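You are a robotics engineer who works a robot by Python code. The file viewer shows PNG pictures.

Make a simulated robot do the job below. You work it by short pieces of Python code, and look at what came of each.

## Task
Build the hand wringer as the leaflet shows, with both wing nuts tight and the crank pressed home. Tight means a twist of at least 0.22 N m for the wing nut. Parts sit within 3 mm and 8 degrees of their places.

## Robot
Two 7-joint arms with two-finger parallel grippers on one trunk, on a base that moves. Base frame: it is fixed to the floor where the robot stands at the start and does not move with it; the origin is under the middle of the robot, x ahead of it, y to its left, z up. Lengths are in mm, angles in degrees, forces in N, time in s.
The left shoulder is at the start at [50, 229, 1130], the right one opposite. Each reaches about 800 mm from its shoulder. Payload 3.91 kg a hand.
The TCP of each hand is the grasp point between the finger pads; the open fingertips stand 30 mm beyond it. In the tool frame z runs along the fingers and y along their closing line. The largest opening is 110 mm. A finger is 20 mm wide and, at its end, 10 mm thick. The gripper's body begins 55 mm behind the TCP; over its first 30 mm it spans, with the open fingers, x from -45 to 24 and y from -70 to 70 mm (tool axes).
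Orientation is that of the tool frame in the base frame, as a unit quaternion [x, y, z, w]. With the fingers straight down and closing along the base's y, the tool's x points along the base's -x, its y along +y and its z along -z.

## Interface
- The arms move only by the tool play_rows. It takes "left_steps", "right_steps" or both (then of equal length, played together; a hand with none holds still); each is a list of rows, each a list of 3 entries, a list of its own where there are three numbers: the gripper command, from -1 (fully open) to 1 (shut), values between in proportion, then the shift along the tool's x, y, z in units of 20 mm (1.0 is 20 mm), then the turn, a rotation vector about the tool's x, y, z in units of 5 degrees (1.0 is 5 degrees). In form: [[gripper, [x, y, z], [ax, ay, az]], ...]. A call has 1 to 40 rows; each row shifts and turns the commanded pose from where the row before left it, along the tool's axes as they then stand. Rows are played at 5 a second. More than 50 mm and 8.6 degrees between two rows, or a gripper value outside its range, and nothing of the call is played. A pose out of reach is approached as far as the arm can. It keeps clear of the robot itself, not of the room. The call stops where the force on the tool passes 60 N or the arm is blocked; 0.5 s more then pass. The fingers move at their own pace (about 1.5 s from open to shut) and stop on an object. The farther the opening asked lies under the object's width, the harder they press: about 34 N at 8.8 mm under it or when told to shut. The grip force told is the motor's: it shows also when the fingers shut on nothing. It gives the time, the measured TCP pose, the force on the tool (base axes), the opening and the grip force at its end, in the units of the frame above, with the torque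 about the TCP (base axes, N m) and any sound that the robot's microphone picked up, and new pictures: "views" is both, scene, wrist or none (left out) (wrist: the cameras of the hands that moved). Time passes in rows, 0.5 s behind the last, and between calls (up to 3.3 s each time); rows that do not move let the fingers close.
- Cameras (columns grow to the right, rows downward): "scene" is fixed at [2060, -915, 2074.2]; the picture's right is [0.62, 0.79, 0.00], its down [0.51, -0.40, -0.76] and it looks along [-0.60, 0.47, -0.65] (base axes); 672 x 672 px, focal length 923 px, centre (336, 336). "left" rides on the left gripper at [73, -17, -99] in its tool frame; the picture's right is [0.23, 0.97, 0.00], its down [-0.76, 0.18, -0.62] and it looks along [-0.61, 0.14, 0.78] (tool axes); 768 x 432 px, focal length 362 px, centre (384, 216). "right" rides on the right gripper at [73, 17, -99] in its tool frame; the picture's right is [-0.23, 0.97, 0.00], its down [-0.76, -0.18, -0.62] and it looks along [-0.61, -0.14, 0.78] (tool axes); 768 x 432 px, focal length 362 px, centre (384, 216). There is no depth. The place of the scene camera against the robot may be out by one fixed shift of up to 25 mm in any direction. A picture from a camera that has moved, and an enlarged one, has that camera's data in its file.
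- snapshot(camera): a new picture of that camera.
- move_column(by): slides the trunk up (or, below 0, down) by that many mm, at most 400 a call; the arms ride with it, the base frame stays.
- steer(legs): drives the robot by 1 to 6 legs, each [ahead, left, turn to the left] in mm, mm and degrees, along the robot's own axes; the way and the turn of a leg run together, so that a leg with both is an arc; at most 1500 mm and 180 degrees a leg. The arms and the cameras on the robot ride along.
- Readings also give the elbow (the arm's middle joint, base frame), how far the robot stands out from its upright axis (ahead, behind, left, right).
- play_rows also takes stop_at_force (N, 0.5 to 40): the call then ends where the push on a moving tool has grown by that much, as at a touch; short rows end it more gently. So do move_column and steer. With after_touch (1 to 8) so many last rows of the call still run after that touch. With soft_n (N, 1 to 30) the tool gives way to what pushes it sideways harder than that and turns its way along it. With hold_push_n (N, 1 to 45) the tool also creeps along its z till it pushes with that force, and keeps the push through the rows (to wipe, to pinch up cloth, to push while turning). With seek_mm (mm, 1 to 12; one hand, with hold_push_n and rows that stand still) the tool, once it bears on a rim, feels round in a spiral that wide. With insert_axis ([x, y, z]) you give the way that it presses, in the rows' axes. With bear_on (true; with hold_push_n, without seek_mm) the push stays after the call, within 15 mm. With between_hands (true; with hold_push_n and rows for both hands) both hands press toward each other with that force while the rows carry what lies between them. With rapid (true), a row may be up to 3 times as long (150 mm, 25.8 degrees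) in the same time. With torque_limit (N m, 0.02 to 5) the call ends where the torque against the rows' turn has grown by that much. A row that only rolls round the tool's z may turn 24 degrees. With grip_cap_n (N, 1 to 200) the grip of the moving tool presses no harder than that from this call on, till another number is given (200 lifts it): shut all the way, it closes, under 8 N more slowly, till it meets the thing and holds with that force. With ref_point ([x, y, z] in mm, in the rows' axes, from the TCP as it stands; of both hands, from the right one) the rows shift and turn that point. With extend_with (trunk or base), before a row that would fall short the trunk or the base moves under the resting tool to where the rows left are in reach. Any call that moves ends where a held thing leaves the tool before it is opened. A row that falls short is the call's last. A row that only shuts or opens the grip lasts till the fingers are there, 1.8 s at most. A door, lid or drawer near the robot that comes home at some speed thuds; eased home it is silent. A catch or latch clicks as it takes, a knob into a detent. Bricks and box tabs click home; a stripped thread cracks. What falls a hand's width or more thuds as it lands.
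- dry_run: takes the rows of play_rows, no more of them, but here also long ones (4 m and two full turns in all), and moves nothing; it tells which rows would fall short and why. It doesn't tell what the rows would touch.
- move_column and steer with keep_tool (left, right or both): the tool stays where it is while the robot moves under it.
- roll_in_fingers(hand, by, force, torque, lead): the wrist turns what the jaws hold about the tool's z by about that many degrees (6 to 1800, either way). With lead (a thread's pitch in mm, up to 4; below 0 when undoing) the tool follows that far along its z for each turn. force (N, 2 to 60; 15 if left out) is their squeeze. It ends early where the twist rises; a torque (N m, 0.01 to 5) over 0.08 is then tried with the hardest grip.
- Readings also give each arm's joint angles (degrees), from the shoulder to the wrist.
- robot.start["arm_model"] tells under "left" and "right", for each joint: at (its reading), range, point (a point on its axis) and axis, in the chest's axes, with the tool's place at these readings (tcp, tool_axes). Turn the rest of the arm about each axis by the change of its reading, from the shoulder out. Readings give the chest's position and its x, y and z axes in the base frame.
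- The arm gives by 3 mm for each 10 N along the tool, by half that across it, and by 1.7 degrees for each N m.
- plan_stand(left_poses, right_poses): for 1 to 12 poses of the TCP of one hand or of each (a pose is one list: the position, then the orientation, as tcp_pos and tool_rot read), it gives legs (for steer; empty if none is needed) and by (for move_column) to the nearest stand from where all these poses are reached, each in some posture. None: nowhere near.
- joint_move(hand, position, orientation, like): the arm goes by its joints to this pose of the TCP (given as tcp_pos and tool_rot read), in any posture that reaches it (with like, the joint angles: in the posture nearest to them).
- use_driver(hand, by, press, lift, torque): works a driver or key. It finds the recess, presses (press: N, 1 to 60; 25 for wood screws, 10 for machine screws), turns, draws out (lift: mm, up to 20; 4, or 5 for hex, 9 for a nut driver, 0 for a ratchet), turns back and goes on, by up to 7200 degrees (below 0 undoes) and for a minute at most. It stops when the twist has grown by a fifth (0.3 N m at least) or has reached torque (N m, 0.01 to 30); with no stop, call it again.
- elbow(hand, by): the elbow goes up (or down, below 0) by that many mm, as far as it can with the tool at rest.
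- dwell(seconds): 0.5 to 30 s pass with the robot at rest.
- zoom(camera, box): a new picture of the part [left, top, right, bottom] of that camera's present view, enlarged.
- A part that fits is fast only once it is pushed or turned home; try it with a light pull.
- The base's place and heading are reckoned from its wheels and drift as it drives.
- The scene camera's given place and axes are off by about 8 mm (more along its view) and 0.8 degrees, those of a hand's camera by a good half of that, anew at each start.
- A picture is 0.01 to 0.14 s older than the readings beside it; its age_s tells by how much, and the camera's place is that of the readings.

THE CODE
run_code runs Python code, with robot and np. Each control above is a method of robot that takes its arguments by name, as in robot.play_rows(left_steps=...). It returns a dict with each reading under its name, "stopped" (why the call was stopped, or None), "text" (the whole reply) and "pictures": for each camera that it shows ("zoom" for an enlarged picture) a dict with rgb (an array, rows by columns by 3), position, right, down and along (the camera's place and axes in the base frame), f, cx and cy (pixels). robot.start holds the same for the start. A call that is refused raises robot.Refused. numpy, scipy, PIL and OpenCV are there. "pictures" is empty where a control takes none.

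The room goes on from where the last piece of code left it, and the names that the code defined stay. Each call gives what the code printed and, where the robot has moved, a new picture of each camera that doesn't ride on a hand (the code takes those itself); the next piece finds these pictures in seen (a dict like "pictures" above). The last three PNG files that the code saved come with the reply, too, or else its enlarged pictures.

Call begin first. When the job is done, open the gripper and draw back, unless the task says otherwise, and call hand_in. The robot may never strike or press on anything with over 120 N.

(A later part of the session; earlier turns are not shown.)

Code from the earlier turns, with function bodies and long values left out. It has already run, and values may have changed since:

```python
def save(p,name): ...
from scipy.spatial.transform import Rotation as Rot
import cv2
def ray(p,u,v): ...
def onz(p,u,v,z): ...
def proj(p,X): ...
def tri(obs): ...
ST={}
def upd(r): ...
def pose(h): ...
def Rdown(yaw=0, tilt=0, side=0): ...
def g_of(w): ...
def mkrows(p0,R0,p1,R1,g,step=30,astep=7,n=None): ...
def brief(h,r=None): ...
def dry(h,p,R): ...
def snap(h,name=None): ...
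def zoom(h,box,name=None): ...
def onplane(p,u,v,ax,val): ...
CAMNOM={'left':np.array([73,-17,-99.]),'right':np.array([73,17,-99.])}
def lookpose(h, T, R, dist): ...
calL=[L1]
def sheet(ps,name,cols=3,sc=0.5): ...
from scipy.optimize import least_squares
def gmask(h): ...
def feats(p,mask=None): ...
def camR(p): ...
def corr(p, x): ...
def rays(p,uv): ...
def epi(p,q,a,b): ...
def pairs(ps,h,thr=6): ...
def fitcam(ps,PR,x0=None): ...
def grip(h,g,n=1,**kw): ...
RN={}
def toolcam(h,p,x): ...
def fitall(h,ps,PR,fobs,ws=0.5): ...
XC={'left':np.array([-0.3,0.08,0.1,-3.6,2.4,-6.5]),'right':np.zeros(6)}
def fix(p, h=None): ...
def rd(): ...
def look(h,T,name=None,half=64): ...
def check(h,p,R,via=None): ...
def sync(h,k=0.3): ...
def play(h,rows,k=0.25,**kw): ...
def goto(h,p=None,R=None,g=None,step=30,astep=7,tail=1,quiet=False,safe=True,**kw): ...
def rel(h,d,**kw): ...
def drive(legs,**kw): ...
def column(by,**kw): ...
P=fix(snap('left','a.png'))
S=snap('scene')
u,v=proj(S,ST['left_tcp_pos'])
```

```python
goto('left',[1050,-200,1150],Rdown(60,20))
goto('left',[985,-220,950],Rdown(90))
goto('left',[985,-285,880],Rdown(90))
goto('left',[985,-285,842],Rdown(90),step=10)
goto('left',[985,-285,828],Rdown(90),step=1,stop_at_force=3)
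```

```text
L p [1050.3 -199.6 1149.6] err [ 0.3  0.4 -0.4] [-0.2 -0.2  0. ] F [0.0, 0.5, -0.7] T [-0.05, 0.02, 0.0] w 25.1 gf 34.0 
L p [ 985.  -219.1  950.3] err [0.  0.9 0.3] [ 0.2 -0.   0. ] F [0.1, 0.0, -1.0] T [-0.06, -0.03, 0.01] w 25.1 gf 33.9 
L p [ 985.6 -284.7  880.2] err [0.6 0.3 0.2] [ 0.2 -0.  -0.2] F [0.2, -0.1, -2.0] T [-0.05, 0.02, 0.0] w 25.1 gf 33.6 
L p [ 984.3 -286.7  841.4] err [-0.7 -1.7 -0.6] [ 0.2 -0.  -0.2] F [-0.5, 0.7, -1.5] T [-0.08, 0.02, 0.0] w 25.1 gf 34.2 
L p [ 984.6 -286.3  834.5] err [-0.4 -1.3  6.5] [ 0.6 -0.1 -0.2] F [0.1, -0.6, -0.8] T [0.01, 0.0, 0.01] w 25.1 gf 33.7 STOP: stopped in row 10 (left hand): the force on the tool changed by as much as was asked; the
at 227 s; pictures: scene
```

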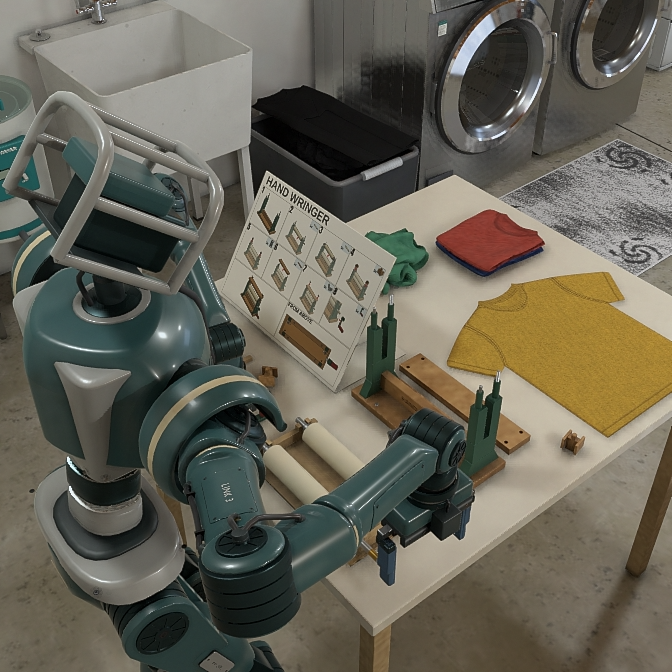

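```python
grip('left',g_of(32),3); grip('left',g_of(55),3)
rel('left',[0,0,70],step=10)
V=look('left',[985,-260,830],'b.png',half=150)
goto('left',[900,-200,1050],Rdown(90),g=-1)
def Raim(z,roll,yaw0=90):
    z=np.array(z,float); z/=np.linalg.norm(z); B=Rdown(yaw0)
    ax=np.cross([0,0,-1.],z); s=np.linalg.norm(ax)
    A=Rot.from_rotvec(ax/s*np.arctan2(s,-z[2])) if s>1e-9 else Rot.identity()
    return A*B*Rot.from_euler('z',-roll,degrees=True)
calL2=[]
T=np.array([800,-5,930.])
for z,roll,d in [((0,.7,-.7),0,150),((0.4,.6,-.7),-20,150),((-0.4,.6,-.7),10,150),((0,.45,-.9),0,190),((0,.9,-.45),20,140),((0,.75,-.65),50,150),((0.35,.8,-.5),70,150),((-0.3,.8,-.5),90,160),((0,.75,-.65),120,150),((0.2,.85,-.5),150,150),((0,.75,-.65),180,160),((-0.3,.7,-.65),130,170),((0,.6,-.8),70,180)]:
    R=Raim(z,roll); p=T-R.apply([0,0,d])
    try: goto('left',p,R,tail=3,quiet=True)
    except RuntimeError as e: print(z,roll,str(e)[:150]); continue
    rd(); calL2.append(snap('left')); print(p.round(),ST['left_joint angles'],ST['left_elbow'],ST['stopped'])
sheet(calL2,'a.png',4,0.35)
```

```text
L p [ 985.5 -285.1  904.5] err [0.9 1.2 0.1] [-0.3  0.3  0. ] F [-0.2, 0.6, 0.2] T [-0.02, 0.0, -0.02] w 55.1 gf 0.0 
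L p [ 898.8 -198.6 1049.3] err [-1.2  1.4 -0.7] [-0.2 -0.2  0. ] F [0.3, 0.4, 0.5] T [0.04, -0.01, 0.02] w 110.0 gf 0.0 
[ 800. -111. 1036.] [104.8, 85.5, -117.7, 132.5, -138.2, 53.6, -115.5] [595.6, -454.7, 1230.2] None
(0.4, 0.6, -0.7) -20 DRY: left hand would fall short: row 4 (row 4: joint 7 at its end (1 is at the shoulder); short by 15.0 mm and 6.0 degrees; another posture of the arm
[ 860.  -95. 1034.] [104.9, 52.9, -118.6, 128.3, -136.1, 88.9, -88.4] [667.8, -302.7, 1265.2] None
[ 800.  -90. 1100.] [116.1, 74.8, -110.2, 118.5, -100.3, 72.0, -134.2] [608.1, -409.4, 1259.7] None
[ 800. -130.  993.] [-21.2, 34.3, 12.0, 135.2, -160.8, 51.6, -138.8] [723.9, -574.5, 981.8] None
[ 800. -118. 1028.] [-0.8, 30.6, 13.3, 135.0, -150.3, 85.3, -117.4] [741.6, -484.7, 956.9] None
[ 748. -124. 1005.] [-5.3, 21.3, 35.7, 119.8, -116.4, 77.2, -122.2] [778.9, -511.4, 936.2] None
(-0.3, 0.8, -0.5) 90 DRY: left hand would fall short: row 4, 5 (row 4: joint 5 at its end (1 is at the shoulder); short by 17.0 mm and 7.0 degrees; another posture of the 
[ 800. -118. 1028.] [5.4, 12.0, 19.7, 134.8, -158.2, 94.4, -65.0] [831.6, -454.2, 927.5] None
[ 770. -132. 1005.] [0.9, 2.3, 38.7, 129.3, -136.2, 85.1, -52.6] [877.8, -481.1, 913.6] None
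[ 800. -126. 1035.] [8.4, 4.4, 23.7, 136.7, -161.7, 98.9, -12.9] [871.0, -436.6, 918.3] None
[ 851. -124. 1040.] [28.7, 54.3, -36.9, 138.8, -164.0, 101.8, -0.4] [659.7, -394.3, 1066.6] None
[ 800. -113. 1074.] [38.4, 80.3, -34.6, 130.3, -120.0, 72.5, -61.5] [599.2, -448.7, 1182.8] None
at 262 s; pictures: scene, b.png, a.png
```

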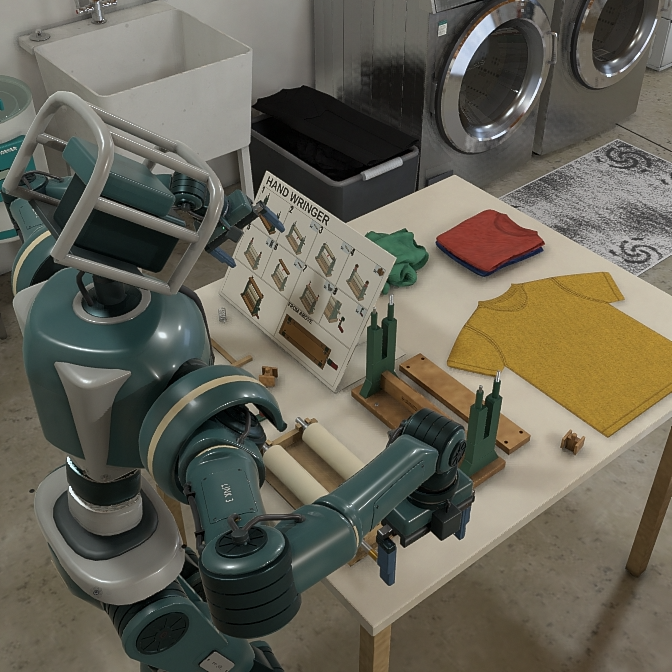

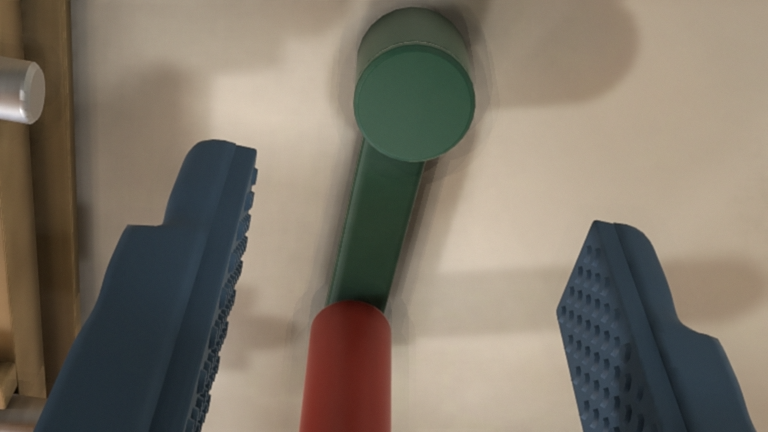

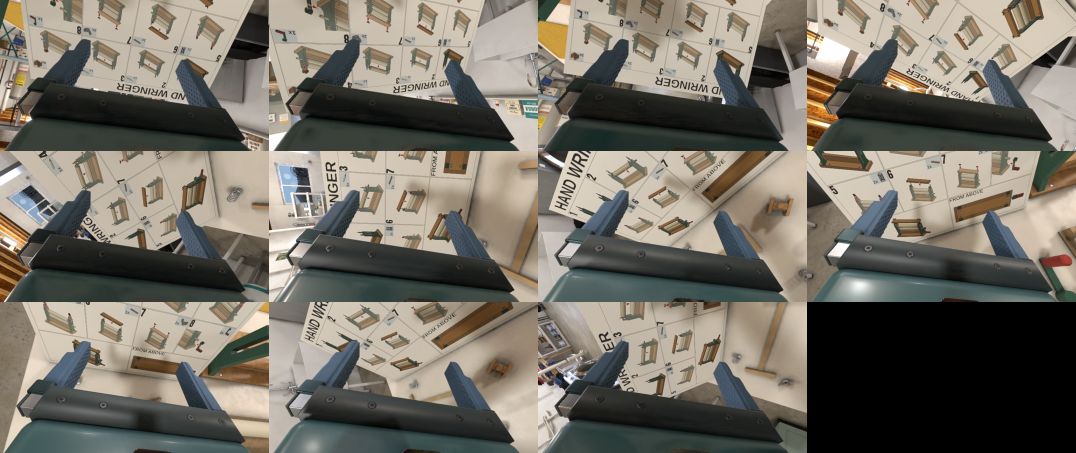

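```python
def rectify(p,O,ex,ey,W,H,s):
    xs=(np.arange(W)+0.5)*s; ys=(np.arange(H)+0.5)*s
    X=O[None,None]+xs[None,:,None]*ex+ys[:,None,None]*ey-np.array(p['position'])
    z=X@np.array(p['along']); u=p['cx']+p['f']*(X@np.array(p['right']))/z; v=p['cy']+p['f']*(X@np.array(p['down']))/z
    u[z<=0]=-10
    mu=(u-0.5).astype(np.float32); mv=(v-0.5).astype(np.float32)
    return cv2.remap(np.asarray(p['rgb']).astype(np.uint8),mu,mv,cv2.INTER_CUBIC),mu,mv
def leafmatch(ps,h,O,ex,ey,s=0.5):
    F=[];ims=[]
    for p in ps:
        q=fix(p); im,mu,mv=rectify(q,O,ex,ey,int(420/s),int(300/s),s)
        m=cv2.erode(cv2.remap(gmask(h),mu,mv,cv2.INTER_NEAREST),np.ones((13,13),np.uint8))
        k,d=sift2.detectAndCompute(cv2.cvtColor(im,cv2.COLOR_RGB2GRAY),m)
        xy=np.array([x.pt for x in k])-0.25+0.5
        uv=np.array([proj(q,O+ex*x*s+ey*y*s) for x,y in xy]); F.append((xy,d,uv)); ims.append(im)
    out=[];bf=cv2.BFMatcher()
    for i in range(len(ps)):
        for j in range(i+1,len(ps)):
            m=[a for a,b in bf.knnMatch(F[i][1],F[j][1],k=2) if a.distance<0.7*b.distance]
            ia=np.array([x.queryIdx for x in m],int); ib=np.array([x.trainIdx for x in m],int)
            ok=np.linalg.norm(F[i][0][ia]-F[j][0][ib],axis=1)<25/s; ia,ib=ia[ok],ib[ok]
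            if len(ia)<10: continue
            Hm,inl=cv2.findHomography(F[i][0][ia],F[j][0][ib],cv2.RANSAC,1.0); inl=np.where(inl.ravel()>0)[0]
            if len(inl)<10: continue
            inl=np.random.RandomState(0).permutation(inl)[:40]
            out.append((i,j,F[i][2][ia[inl]],F[j][2][ib[inl]]))
    return out,ims
sift2=cv2.SIFT_create(contrastThreshold=0.03)
def planefit(ps,PR,h,O,ex,ey,free_f=False):
    n0=np.cross(ex,ey); base=[]
    for p in ps:
        q=dict(p); q['position']=(np.array(p['position'])+p['tp']+p['tR'].apply(CAMNOM[h]))/2; base.append(q)
    N=len(ps)
    def res(x):
        n=n0+x[6]*0.01*ex+x[7]*0.01*ey; n/=np.linalg.norm(n); O2=O+ex*210+ey*150+n0*x[8]
        c=[corr(b,x[:6]+x[10+6*i:16+6*i]) for i,b in enumerate(base)]
        for q in c: q['f']=q['f']*(1+x[9]*0.01)
        out=[]
        for i,j,a,b in PR:
            da=rays(c[i],a); db=rays(c[j],b); oa=c[i]['position']; ob=c[j]['position']
            A=oa+da*(((O2-oa)@n)/(da@n))[:,None]; B=ob+db*(((O2-ob)@n)/(db@n))[:,None]
            D=(A-B); out+= [D@ex/0.4,D@ey/0.4]
        out+=[x[:3]/0.5,x[3:6]/6,[x[9]/(2 if free_f else 1e-3)],(x[10:].reshape(N,6)/[.06,.06,.06,.4,.4,.4]).ravel()]
        return np.concatenate(out)
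    s=least_squares(res,np.r_[XC[h],np.zeros(4+6*N)],loss='soft_l1',f_scale=1.5)
    sd=np.sqrt(np.diag(np.linalg.inv(s.jac.T@s.jac)))
    print('med',np.median(np.abs(s.fun)),'x',s.x[:10],'sd',sd[:10]); print(np.abs(s.x[10:].reshape(N,6)).mean(0)); return s.x
LO=np.array([597,68,1062.]); lex=np.array([1,0.0,0]); ley=np.array([0,-0.47,-0.883]); ley/=np.linalg.norm(ley)
PR2,ims=leafmatch(calL2,'left',LO,lex,ley); print(len(PR2),sum(len(a) for i,j,a,b in PR2))
sheet(ims,'a.png',4,0.3)
x1=planefit(calL2,PR2,'left',LO,lex,ley); x2=planefit(calL2,PR2,'left',LO,lex,ley,True)
print(toolcam('left',calL[0],x1[:6])['position'])
```

```text
55 2200
med 0.21168627450263294 x [ -0.5   -0.01   0.09  -2.57 -10.6   17.76  -3.16   3.4   -2.72   0.  ] sd [0.03 0.06 0.08 0.22 2.39 6.08 0.09 0.08 0.69 0.  ]
[0.04 0.03 0.03 0.18 0.78 1.08]
med 0.21019657878848083 x [ -0.5   -0.01   0.1   -2.58 -10.62  17.65  -3.17   3.42  -2.76   0.08] sd [0.03 0.06 0.08 0.22 2.39 6.07 0.09 0.08 0.7  0.1 ]
[0.04 0.03 0.03 0.18 0.78 1.08]
[ 69.72 -18.87 -78.51]
at 262 s; pictures: a.png
```

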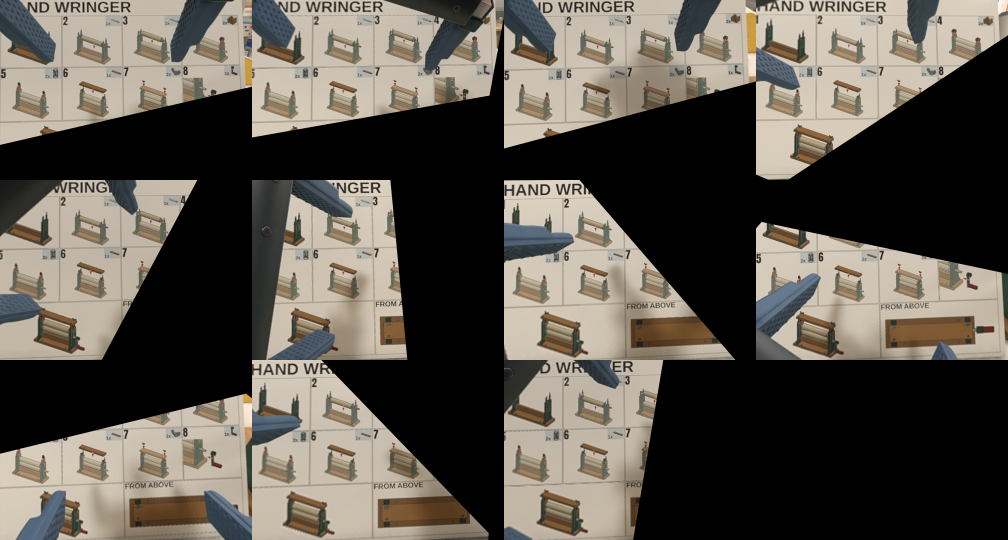

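```python
for z,roll,p in [((0,.45,-.9),0,[800,-120,1080]),((0,.45,-.9),0,[710,-120,1000]),((0,.45,-.9),0,[890,-120,1000]),((0,.45,-.9),0,[800,-170,980]),((0,0,-1),0,[800,-150,1030]),((0,0,-1),0,[880,-170,980])]:
    R=Raim(z,roll)
    try: goto('left',p,R,tail=3,quiet=True)
    except RuntimeError as e: print(z,roll,str(e)[:150]); continue
    rd(); calL2.append(snap('left')); print(p,ST['left_joint angles'],ST['left_elbow'],ST['stopped'])
def projs(p,X):
    q=X-np.array(p['position']); z=q@p['along']
    return np.c_[p['cx']+p['f']*(q@p['right'])/z,p['cy']+p['f']*(q@p['down'])/z]
def planefit(ps,PR,h,O,ex,ey,free_f=False):
    n0=np.cross(ex,ey); base=[]
    for p in ps:
        q=dict(p); q['position']=(np.array(p['position'])+p['tp']+p['tR'].apply(CAMNOM[h]))/2; base.append(q)
    N=len(ps)
    def res(x):
        n=n0+x[6]*0.01*ex+x[7]*0.01*ey; n/=np.linalg.norm(n); O2=O+ex*210+ey*150+n0*x[8]
        c=[corr(b,x[:6]+x[10+6*i:16+6*i]) for i,b in enumerate(base)]
        for q in c: q['f']=q['f']*(1+x[9]*0.01)
        out=[]
        for i,j,a,b in PR:
            da=rays(c[i],a); db=rays(c[j],b); oa=c[i]['position']; ob=c[j]['position']
            A=oa+da*(((O2-oa)@n)/(da@n))[:,None]; B=ob+db*(((O2-ob)@n)/(db@n))[:,None]
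            out+= [(projs(c[j],A)-b).ravel()/0.9,(projs(c[i],B)-a).ravel()/0.9]
        out+=[x[:3]/0.5,x[3:6]/6,[x[9]/(2 if free_f else 1e-3)],(x[10:].reshape(N,6)/[.06,.06,.06,.4,.4,.4]).ravel()]
        return np.concatenate(out)
    s=least_squares(res,np.r_[XC[h],np.zeros(4+6*N)],loss='soft_l1',f_scale=2)
    sd=np.sqrt(np.diag(np.linalg.inv(s.jac.T@s.jac)))
    print('med',np.median(np.abs(s.fun)),'x',s.x[:10],'sd',sd[:10]); print(np.abs(s.x[10:].reshape(N,6)).mean(0)); return s.x
PR2,ims=leafmatch(calL2,'left',LO,lex,ley); print(len(PR2),sum(len(a) for i,j,a,b in PR2))
x1=planefit(calL2,PR2,'left',LO,lex,ley); x2=planefit(calL2,PR2,'left',LO,lex,ley,True)
print(toolcam('left',calL[0],x1[:6])['position'])
```

```text
[800, -120, 1080] [48.0, 75.6, -38.1, 125.3, -110.0, 85.2, -136.2] [603.9, -424.3, 1174.4] None
[710, -120, 1000] [33.9, 89.2, -44.0, 115.8, -109.1, 58.1, -148.0] [595.3, -477.9, 1215.4] None
[890, -120, 1000] [43.4, 58.5, -48.2, 128.6, -130.7, 89.5, -123.0] [647.9, -369.2, 1104.8] None
[800, -170, 980] [30.0, 85.8, -45.4, 133.8, -125.0, 64.8, -125.9] [595.9, -470.0, 1197.0] None
[800, -150, 1030] [49.5, 65.9, -42.0, 114.1, -100.4, 105.1, -140.0] [626.2, -386.9, 1143.4] None
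[880, -170, 980] [46.2, 56.4, -48.6, 120.8, -108.4, 103.5, -126.4] [654.9, -359.1, 1103.1] None
121 4733
med 0.13926422217568618 x [-0.5   0.    0.06 -2.83  0.24 -9.93 -3.13  3.4  -2.6   0.  ] sd [0.02 0.03 0.05 0.15 0.24 0.51 0.06 0.06 0.47 0.  ]
[0.03 0.02 0.04 0.22 0.33 0.37]
med 0.1394177517456304 x [-0.5   0.    0.06 -2.83  0.24 -9.98 -3.13  3.4  -2.61  0.02] sd [0.02 0.03 0.05 0.16 0.24 0.54 0.07 0.06 0.47 0.08]
[0.03 0.02 0.04 0.22 0.33 0.37]
[  78.2   -21.12 -106.92]
at 276 s; pictures: scene
```

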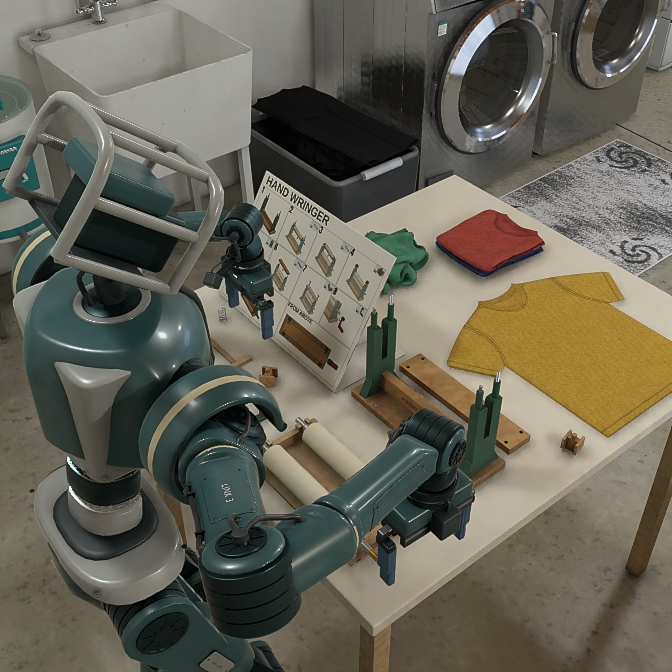

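```python
XC['left']=np.array([-0.5,0,0.07,-2.87,0.1,-9.95])
goto('left',[680,-250,1120],Rdown(100))
goto('right',[1400,-200,1170],Rdown(45))
goto('right',[1100,-150,1170],Rdown(90))
calR=[]
for z,roll,p in [((0,.3,-.95),10,[950,-130,1100]),((0,.45,-.9),0,[900,-130,1040]),((-.4,.5,-.8),10,[960,-130,1040]),((0,0,-1),0,[900,-160,1000]),((-.2,.6,-.8),0,[900,-180,1000]),((-.3,.6,-.75),-45,[900,-120,1050]),((-.2,.6,-.8),-90,[880,-120,1070]),((-.5,.6,-.65),-90,[950,-120,1050]),((-.2,.7,-.65),-135,[900,-130,1060]),((-.3,.8,-.55),-180,[900,-150,1050]),((-.3,.8,-.55),-180,[920,-110,1100]),((-.4,.7,-.6),-225,[930,-130,1070])]:
    R=Raim(z,roll)
    try: goto('right',p,R,tail=3,quiet=True)
    except RuntimeError as e: print(z,roll,str(e)[:150]); continue
    rd(); calR.append(snap('right')); print(p,ST['right_joint angles'],ST['right_elbow'],ST['stopped'])
sheet(calR,'a.png',4,0.35)
```

```text
L p [ 679.1 -249.3 1119.2] err [-0.9  0.7 -0.8] [-0.1 -0.1  0.1] F [0.0, 0.1, 0.4] T [-0.02, 0.02, -0.01] w 110.0 gf 0.0 
R p [1401.6 -199.  1169.3] err [ 1.6  1.  -0.7] [ 0.1 -0.1 -0.1] F [0.6, -0.1, -0.3] T [0.01, 0.03, 0.0] w 110.0 gf 0.1 
R p [1101.2 -148.1 1170.7] err [1.2 1.9 0.7] [-0.  -0.3 -0.2] F [-0.4, 0.5, 0.0] T [-0.01, -0.01, 0.0] w 110.0 gf 0.0 
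[950, -130, 1100] [101.8, -17.7, -91.3, 70.3, -95.5, 88.5, -101.9] [1249.9, -218.4, 1282.3] None
(0, 0.45, -0.9) 0 DRY: right hand would fall short: row 2 (row 2: joint 2 at its end (1 is at the shoulder); short by 31.0 mm and 5.0 degrees; no clear posture reaches 
[960, -130, 1040] [93.6, -2.7, -99.5, 97.3, -124.9, 64.0, -78.9] [1328.5, -192.9, 1238.5] None
(0, 0, -1) 0 DRY: right hand would fall short: row 5 (row 5: joint 2 at its end (1 is at the shoulder); short by 15.0 mm and 7.0 degrees; no clear posture reaches 
[900, -180, 1000] [90.4, -23.4, -103.9, 84.1, -127.9, 78.3, -63.7] [1221.5, -224.8, 1220.6] None
[900, -120, 1050] [85.7, -16.3, -92.1, 81.5, -134.5, 76.4, -31.5] [1254.6, -209.9, 1199.7] None
[880, -120, 1070] [86.6, -23.5, -88.4, 71.4, -131.4, 82.8, 4.7] [1223.4, -228.3, 1210.4] None
[950, -120, 1050] [79.1, 0.4, -90.1, 100.3, -146.2, 68.0, 16.7] [1345.7, -198.5, 1168.4] None
[900, -130, 1060] [82.8, -20.0, -91.2, 82.5, -145.3, 87.3, 57.2] [1240.7, -222.2, 1185.2] None
[900, -150, 1050] [82.3, -18.3, -97.4, 90.6, -155.0, 86.3, 113.4] [1247.4, -216.9, 1179.6] None
[920, -110, 1100] [87.1, -13.0, -91.1, 91.3, -150.1, 84.1, 106.7] [1274.0, -202.8, 1202.9] None
[930, -130, 1070] [75.0, -8.2, -86.2, 97.5, -155.3, 82.3, 148.6] [1300.9, -209.8, 1150.0] None
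at 306 s; pictures: scene, a.png
```

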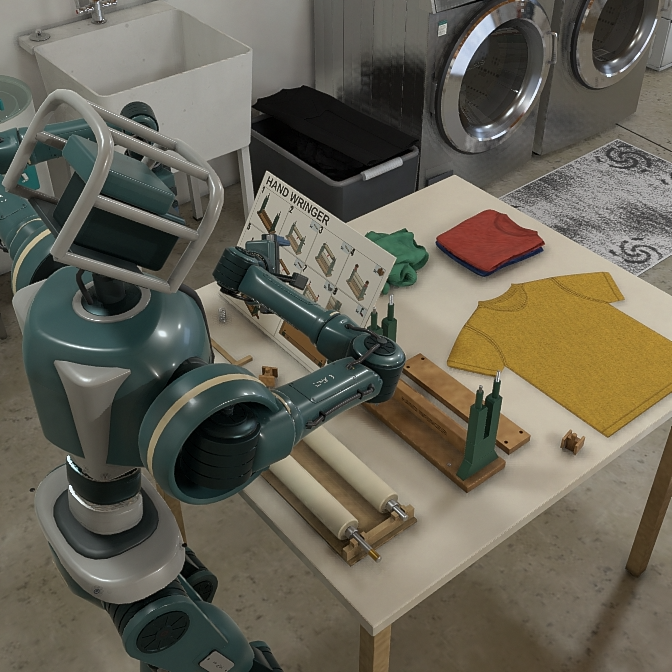

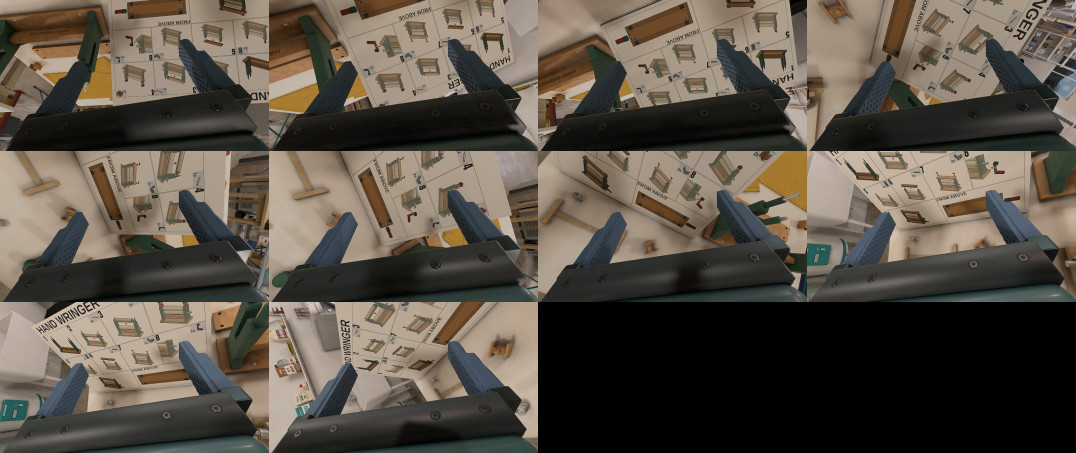

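```python
goto('right',[960,-150,1120],Raim((-.2,.4,-.9),-120),quiet=True)
goto('right',[1000,-160,1150],Raim((0,0.01,-1),-20),quiet=True)
for z,roll,p in [((0,0.01,-1),0,[980,-160,1050]),((0,.2,-1),20,[1000,-190,1000]),((-.3,.2,-1),20,[990,-130,1100])]:
    R=Raim(z,roll)
    try: goto('right',p,R,tail=3,quiet=True)
    except RuntimeError as e: print(z,roll,str(e)[:150]); continue
    rd(); calR.append(snap('right')); print(p,ST['right_joint angles'],ST['right_elbow'],ST['stopped'])
RN['right']=Rot.from_rotvec(np.mean([(p['tR'].inv()*camR(p)).as_rotvec() for p in calR],0))
print(np.mean([p['tR'].inv().apply(p['position']-p['tp']) for p in calR],0),np.mean([p['tR'].inv().apply(p['position']-p['tp']) for p in calL2],0))
PR3,ims=leafmatch(calR,'right',LO,lex,ley); print(len(PR3),sum(len(a) for i,j,a,b in PR3))
x3=planefit(calR,PR3,'right',LO,lex,ley)
print(toolcam('right',calR[0],x3[:6])['position'])
FR=(zoom('right',[170,150,298,222]),zoom('right',[470,100,598,172])); sheet(FR,'a.png',2,1)
tc=[toolcam('right',p,x3[:6]) for p in FR]
print([proj(tc[0],[sx*10,-55.8,30]) for sx in(1,-1)],[proj(tc[1],[sx*10,55.8,30]) for sx in(1,-1)])
```

```text
[980, -160, 1050] [92.9, -12.3, -90.3, 73.5, -87.6, 90.1, -94.5] [1276.7, -203.4, 1242.1] None
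[1000, -190, 1000] [91.9, -8.7, -98.6, 90.8, -99.4, 83.1, -99.3] [1295.1, -199.7, 1234.0] None
[990, -130, 1100] [95.7, -0.1, -86.6, 88.3, -95.5, 76.9, -110.4] [1341.2, -196.7, 1257.6] None
[ 73.3   16.8  -99.23] [ 72.7  -16.6  -97.96]
78 3041
med 0.12727892657267148 x [-0.19  0.27 -0.06  4.64 -2.13 -0.01 -3.07  3.55 -1.54 -0.  ] sd [0.03 0.04 0.07 0.19 0.29 0.63 0.08 0.08 0.71 0.  ]
[0.02 0.03 0.02 0.19 0.28 0.31]
[ 73.57  21.9  -97.68]
[array([381.43, 135.3 ]), array([510.12, 359.81])] [array([245.81,  84.83]), array([248.81, 362.3 ])]
at 320 s; pictures: scene, a.png
```

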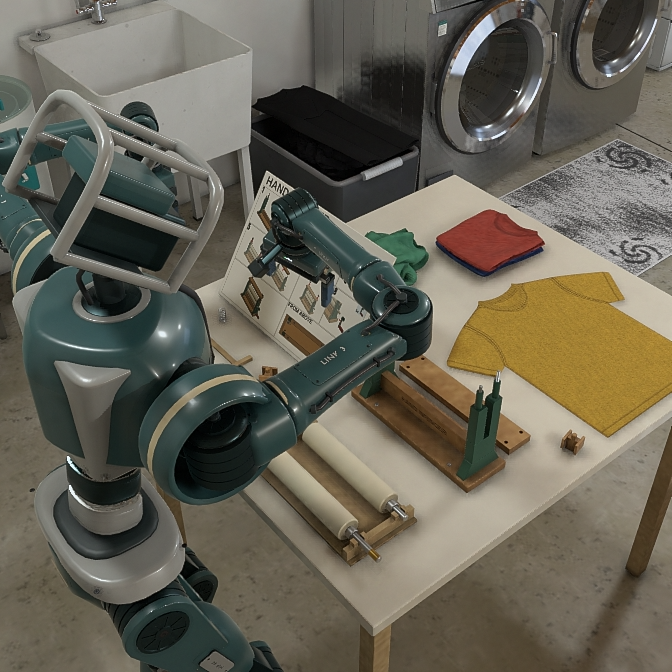

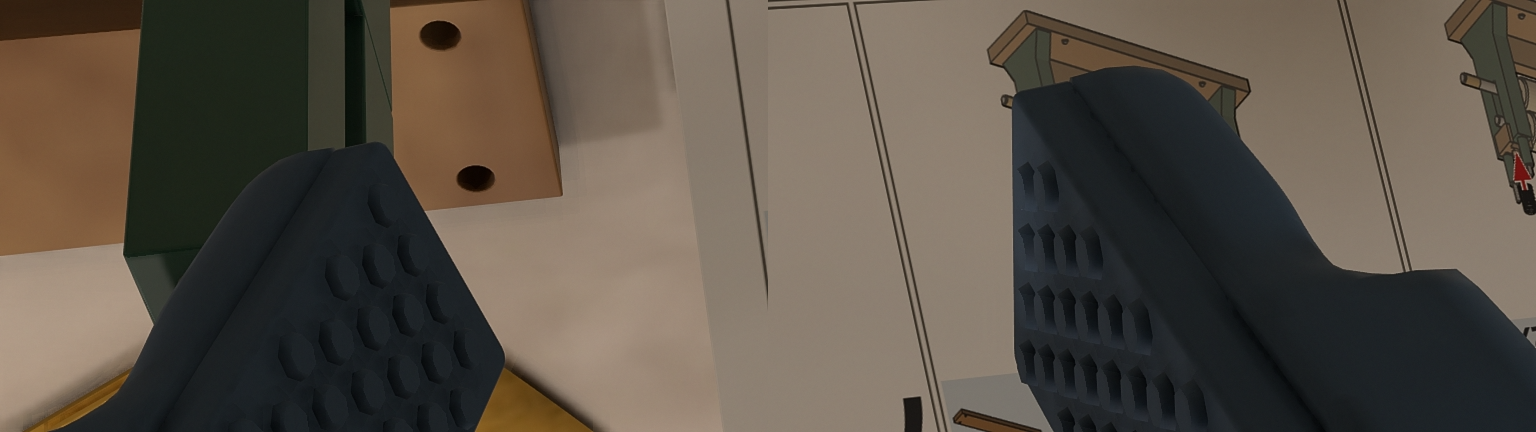

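```python
XC['right']=x3[:6].copy()
goto('right',[1065,-90,1110],Rdown(90),g=-1); rd()
A1=look('right',[1065,0,1000],'a.png',half=150)
goto('right',[1340,-90,1110],Rdown(90)); rd()
B1=look('right',[1340,0,1000],'b.png',half=150)
save(B1['full'],'c.png')
```

```text
R p [1064.8  -91.  1110.2] err [-0.2 -1.   0.2] [ 0.1 -0.1 -0.2] F [0.2, -0.1, 0.2] T [-0.03, 0.0, 0.0] w 110.0 gf 0.1 
R p [1340.   -90.  1110.1] err [0.  0.  0.1] [ 0.2 -0.   0. ] F [-0.2, 0.4, 0.9] T [-0.01, 0.03, 0.02] w 110.0 gf 0.1
at 325 s; pictures: scene, a.png, b.png, c.png
```

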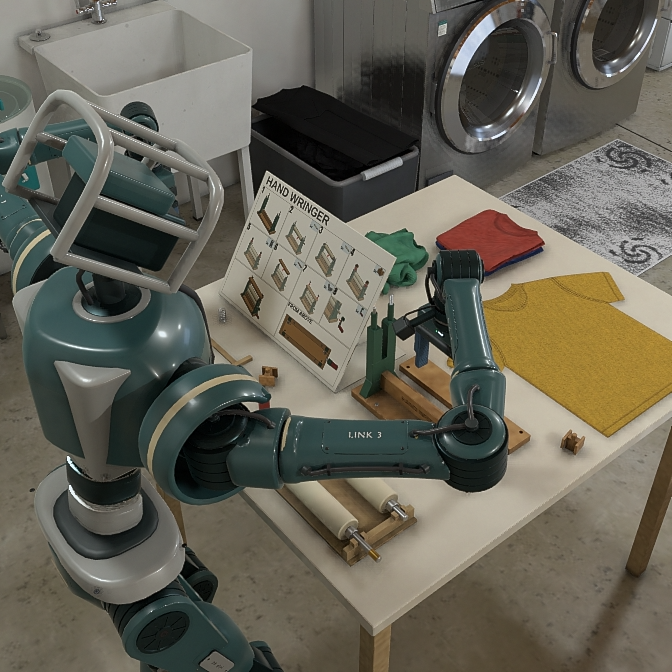

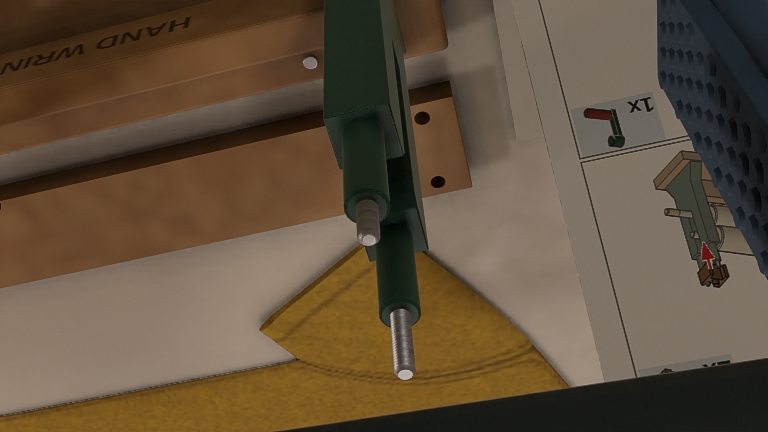

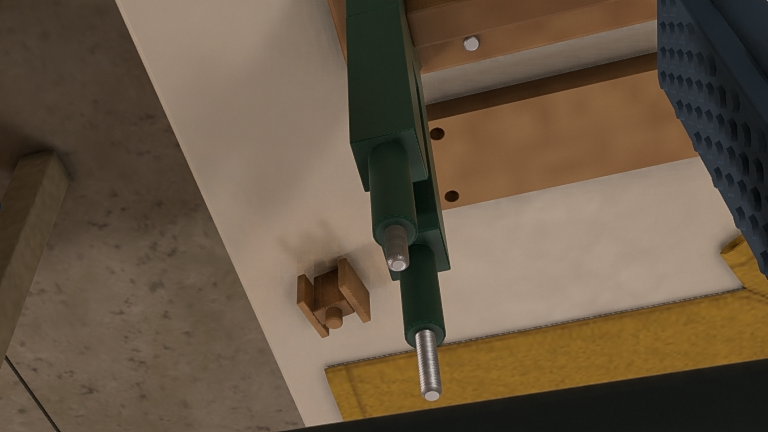

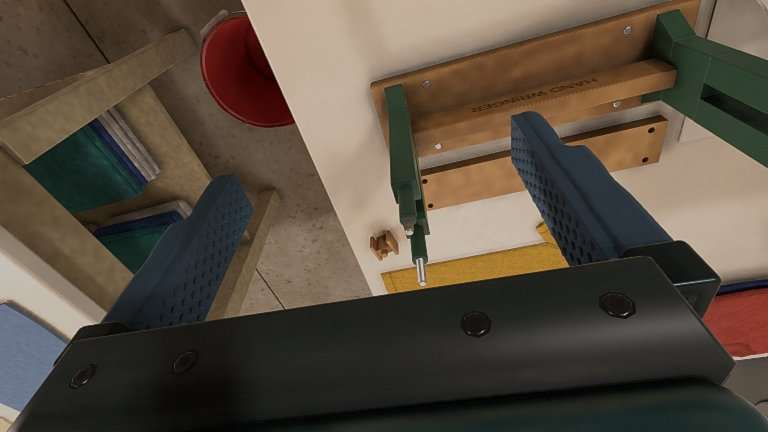

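```python
goto('right',[1250,-40,1130],Rdown(45))
goto('right',[1245,-10,1060],Rdown(0)); rd(); print(ST['right_joint angles'],ST['right_elbow'])
B2=look('right',[1342,0,1005],'a.png',half=130)
B3=look('right',[1342,0,940],'b.png',half=130)
save(B2['full'],'c.png')
```

```text
R p [1249.5  -39.6 1130.3] err [-0.5  0.4  0.3] [-0.3  0.  -0.3] F [-0.3, 0.6, 0.5] T [-0.01, -0.05, -0.02] w 110.0 gf 0.1 
R p [1245.1  -10.5 1059.8] err [ 0.1 -0.5 -0.2] [0.2 0.2 0.1] F [-0.3, -0.5, 0.3] T [0.02, -0.02, 0.01] w 110.0 gf 0.2 
[95.4, 23.6, -93.2, 75.6, -85.0, 89.9, -38.5] [1470.4, -211.1, 1245.7]
at 329 s; pictures: scene, a.png, b.png, c.png
```

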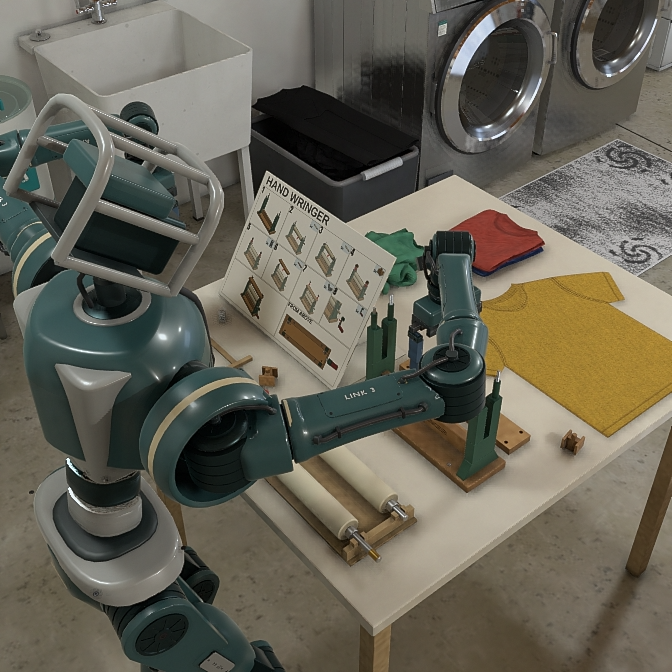

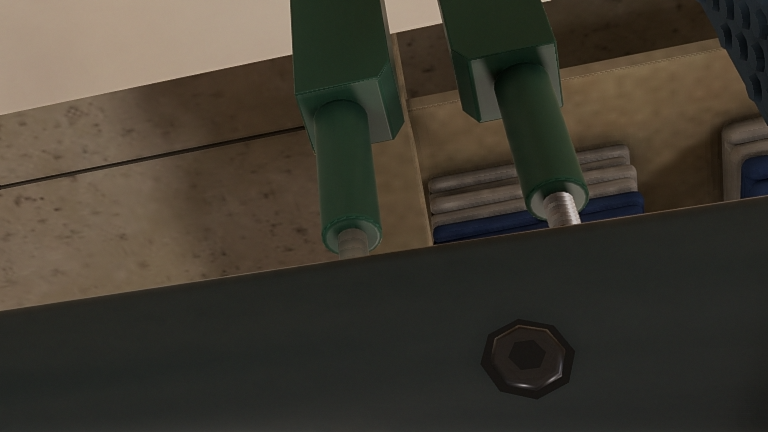

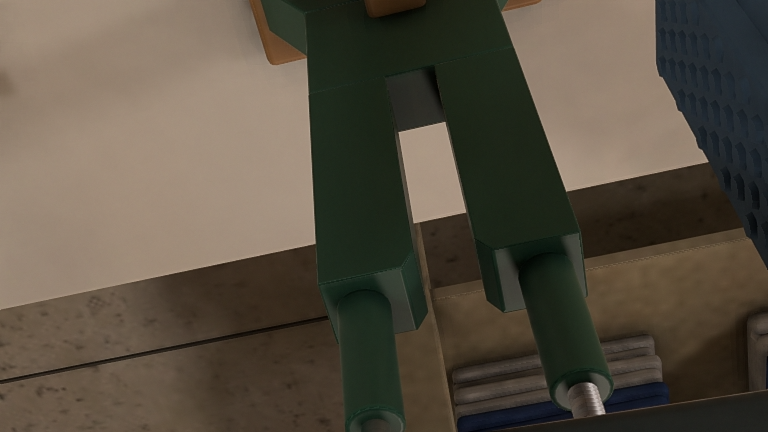

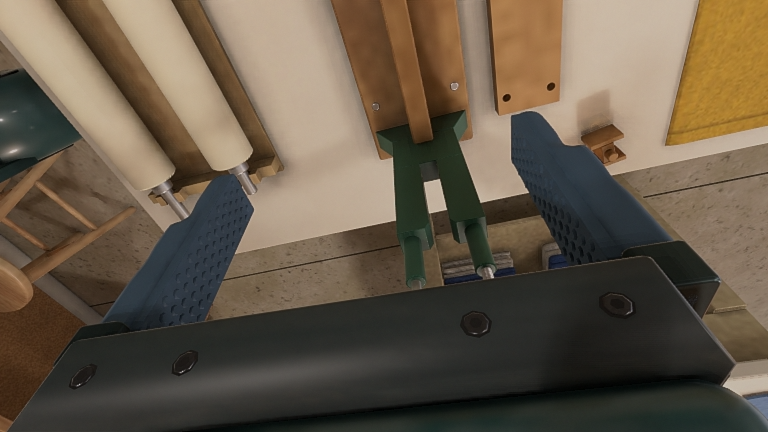

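```python
goto('right',[1315,-10,1100],Rdown(0)); rd()
B4=look('right',[1342,0,1005],'a.png',half=110)
goto('right',[1060,-10,1110],Rdown(0)); rd()
A2=look('right',[1066,-5,1005],'b.png',half=110)
```

```text
R p [1314.4  -10.5 1101.1] err [-0.6 -0.5  1.1] [0.  0.  0.1] F [0.0, -0.6, -0.2] T [-0.03, 0.03, -0.01] w 110.0 gf 0.1 
R p [1061.1  -10.4 1111.4] err [ 1.1 -0.4  1.4] [0.  0.  0.1] F [0.4, -0.3, -0.2] T [0.03, -0.01, 0.0] w 110.0 gf 0.1
at 333 s; pictures: scene, a.png, b.png
```

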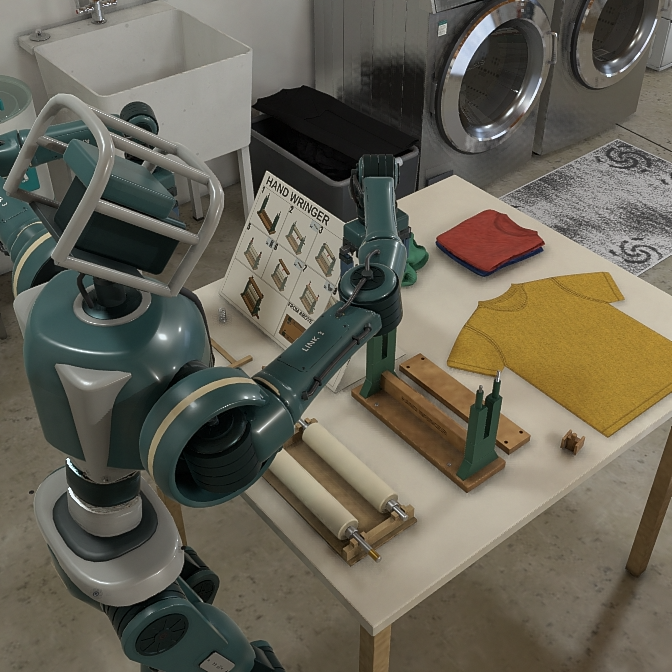

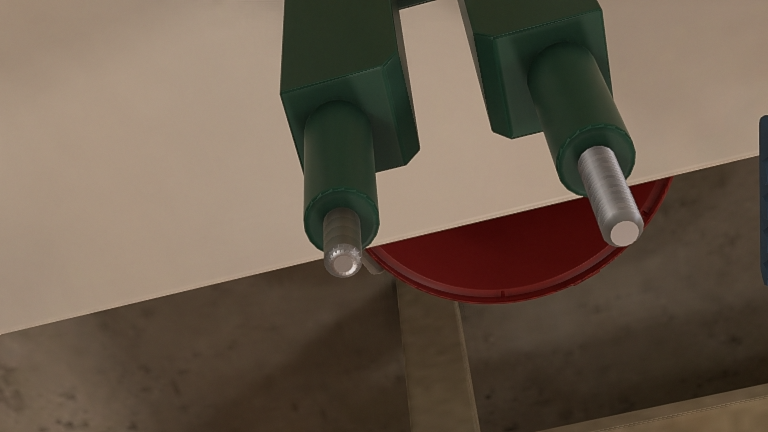

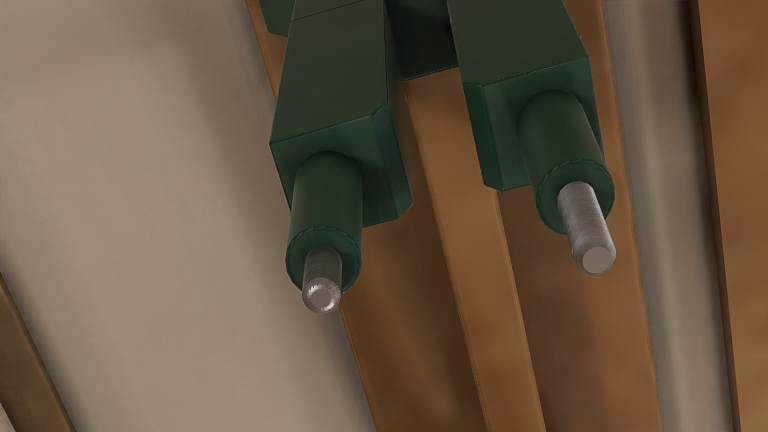

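```python
FRM={}
for n,obs in dict(pinR=[(B1,398.5,265),(B4,342.5,265)],studR=[(B1,432,395.5),(B4,624,233)],pinL=[(A1,368.5,240),(A2,321,298)],studL=[(A1,405,374),(A2,595.5,259.5)],
   R_top_front_inner=[(B1,414,127),(B4,281,94),(B3,318,283)],L_top_front_outer=[(A1,388,105),(A2,271,144)],
   R_post_front=[(B1,395,232),(B4,342,222),(B2,352,239)],R_post_back=[(B1,426,333),(B4,596,160),(B2,559,202)]).items():
    FRM[n],e=tri(obs); print(n,FRM[n],e)
xi=FRM['R_top_front_inner'][0]
for n,(p,u,v) in dict(slot_bot_f=(B3,386,76),slot_bot_b=(B3,436,65),ch_low_f=(B3,412,249),ch_top_f=(B3,401,266),ch_low_b=(B3,476,235),ch_top_b=(B3,494,249),top_b=(B3,579,232),seam_f=(B3,309,95),seam_b=(B3,513,49),
     c4_low_f=(B4,398,54),c4_top_f=(B4,383,66),c4_low_b=(B4,474,34),c4_top_b=(B4,494,40),c4_topb=(B4,602,9),beam=(B3,368,17),beam2=(B3,426,5)).items(): print(n,onplane(p,u,v,0,xi))
zt=FRM['R_top_front_inner'][2]
print('top far corners',onz(B4,408,164,zt),onz(B4,511,139,zt),'B1',onz(B1,350,141,zt),onz(B1,428,179,zt),onz(B1,450,270,zt))
print('L',onz(A1,324,119,zt),onz(A2,398,218,zt),onz(A2,374,115,zt),onz(A2,483,85,zt),onz(A2,501,191,zt),onz(A2,589,57,zt))
for p,px,X in [(B4,37,FRM['pinR']),(B4,37,FRM['studR']),(B4,76,FRM['R_post_front'])]: print(px/p['f']*((X-p['position'])@p['along']))
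```

```text
pinR [1336.33   -6.3  1029.1 ] [[0.1, -0.1], [0.1, 0.1]]
studR [1334.89   34.57 1038.68] [[0.2, -0.3], [0.4, 0.6]]
pinL [1067.2   -15.25 1027.75] [[-0.7, 0.5], [-0.7, -1.2]]
studL [1065.8    25.57 1037.55] [[-0.9, 0.7], [-0.9, -2.0]]
R_top_front_inner [1327.17  -14.77  979.36] [[0.3, -1.7], [-0.2, -2.3], [2.1, 2.8]]
L_top_front_outer [1058.09  -23.55  979.54] [[-0.5, 0.3], [-0.5, -0.9]]
R_post_front [1336.37   -6.21 1015.19] [[0.5, -1.2], [-0.4, -0.1], [1.6, 1.2]]
R_post_back [1334.76   34.67 1014.88] [[-0.3, 0.2], [-0.3, -0.8], [0.1, 0.2]]
slot_bot_f [1327.17    6.85  896.07]
slot_bot_b [1327.17   21.    895.46]
ch_low_f [1327.17    6.51  972.31]
ch_top_f [1327.17    3.55  977.42]
ch_low_b [1327.17   21.02  971.34]
ch_top_b [1327.17   24.11  977.1 ]
top_b [1327.17   42.63  976.34]
seam_f [1327.17  -15.25  898.13]
seam_b [1327.17   42.45  895.03]
c4_low_f [1327.17    6.92  973.96]
c4_top_f [1327.17    3.99  977.99]
c4_low_b [1327.17   20.9   972.53]
c4_top_b [1327.17   23.98  977.38]
c4_topb [1327.17   43.5   974.2 ]
beam [1327.17    4.25  859.42]
beam2 [1327.17   22.2   859.35]
top far corners [1346.03    5.02  979.36] [1345.39   24.4   979.36] B1 [1346.61  -13.6   979.36] [1326.36    5.35  979.36] [1325.2    43.83  979.36]
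L [1076.93  -23.05  979.36] [1076.8    -4.2   979.36] [1057.5    -4.38  979.36] [1056.78   15.31  979.36] [1076.06   15.34  979.36] [1056.29   33.91  979.36]
5.638333379447539
5.229640030755859
12.234693521809715
at 333 s; pictures: none, as the robot has not moved
```

```python
FC=np.array([1201.05,9.65,0]); FY=1.95
def F(a,b,z): 
    return FC+Rot.from_euler('z',FY,degrees=True).apply([a,b,0])+[0,0,z]
def toF(X): return Rot.from_euler('z',-FY,degrees=True).apply(np.array(X)-FC)
goto('right',[1200,-150,1120],Rdown(45))
goto('right',[1365,-260,960],Rdown(90,-10)); rd()
C1=look('right',[1365,-235,845],'a.png',half=150)
goto('right',[1340,-240,960],Rdown(0,-10)); rd()
C2=look('right',[1365,-235,845],'b.png',half=150)
```

```text
R p [1199.4 -150.  1119.1] err [-0.6  0.  -0.9] [-0.   0.1  0. ] F [-0.7, 0.4, 0.1] T [0.03, -0.04, -0.01] w 110.0 gf 0.1 
R p [1363.8 -261.2  962.5] err [-1.2 -1.2  2.5] [ 0.  -0.1  0. ] F [0.6, 0.3, -0.3] T [0.01, 0.0, 0.01] w 110.0 gf 0.1 
R p [1340.2 -240.3  960.6] err [ 0.2 -0.3  0.6] [-0.1 -0.  -0.1] F [-0.1, 0.2, 0.4] T [0.01, -0.03, 0.02] w 110.0 gf 0.1
at 342 s; pictures: scene, a.png, b.png
```

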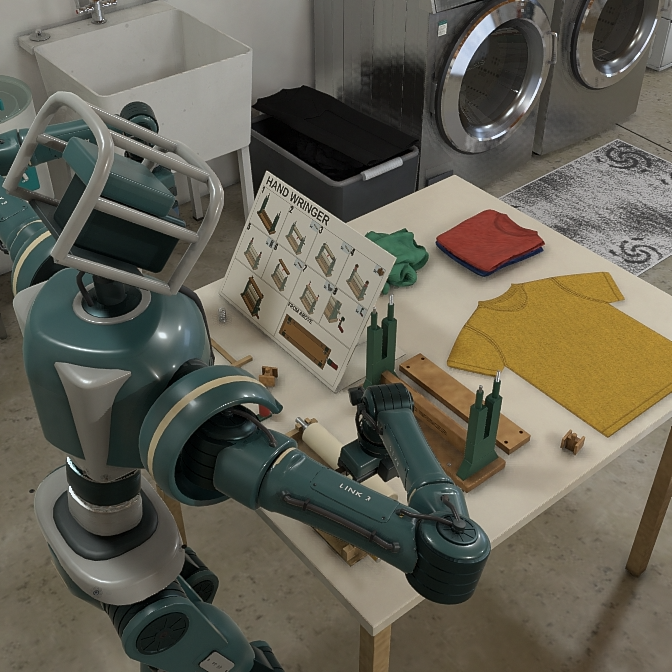

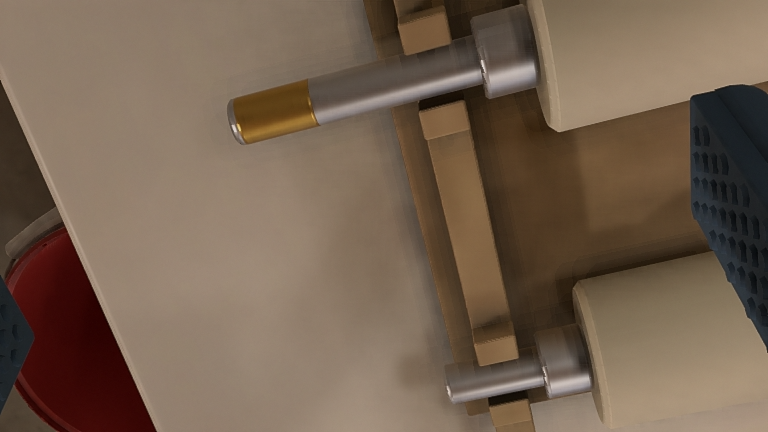

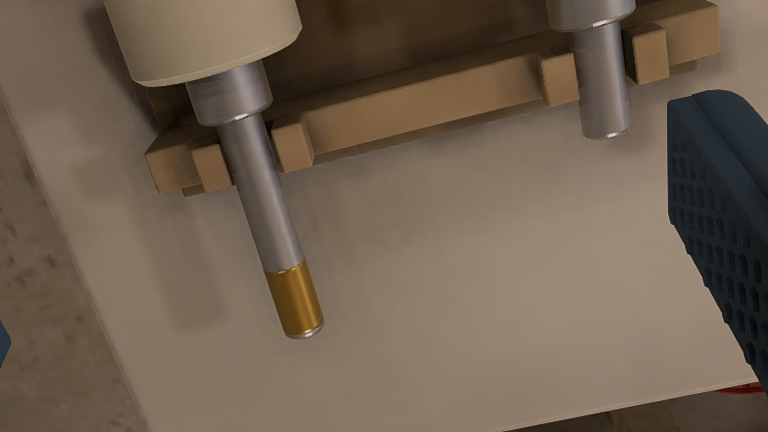

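```python
goto('right',[1130,-240,970],Rdown(0,-10)); rd()
D2=look('right',[1085,-238,845],'b.png',half=150)
goto('right',[1100,-265,960],Rdown(90,-10)); rd()
D1=look('right',[1085,-238,845],'a.png',half=150)
```

```text
R p [1130.  -239.3  971. ] err [0.  0.7 1. ] [ 0.  -0.1  0.1] F [0.3, 0.5, 0.1] T [-0.03, 0.0, 0.03] w 110.0 gf 0.1 
R p [1098.5 -265.4  959.3] err [-1.5 -0.4 -0.7] [0.1 0.  0.1] F [0.2, -0.1, -0.6] T [0.04, 0.0, 0.0] w 110.0 gf 0.1
at 348 s; pictures: scene, b.png, a.png
```

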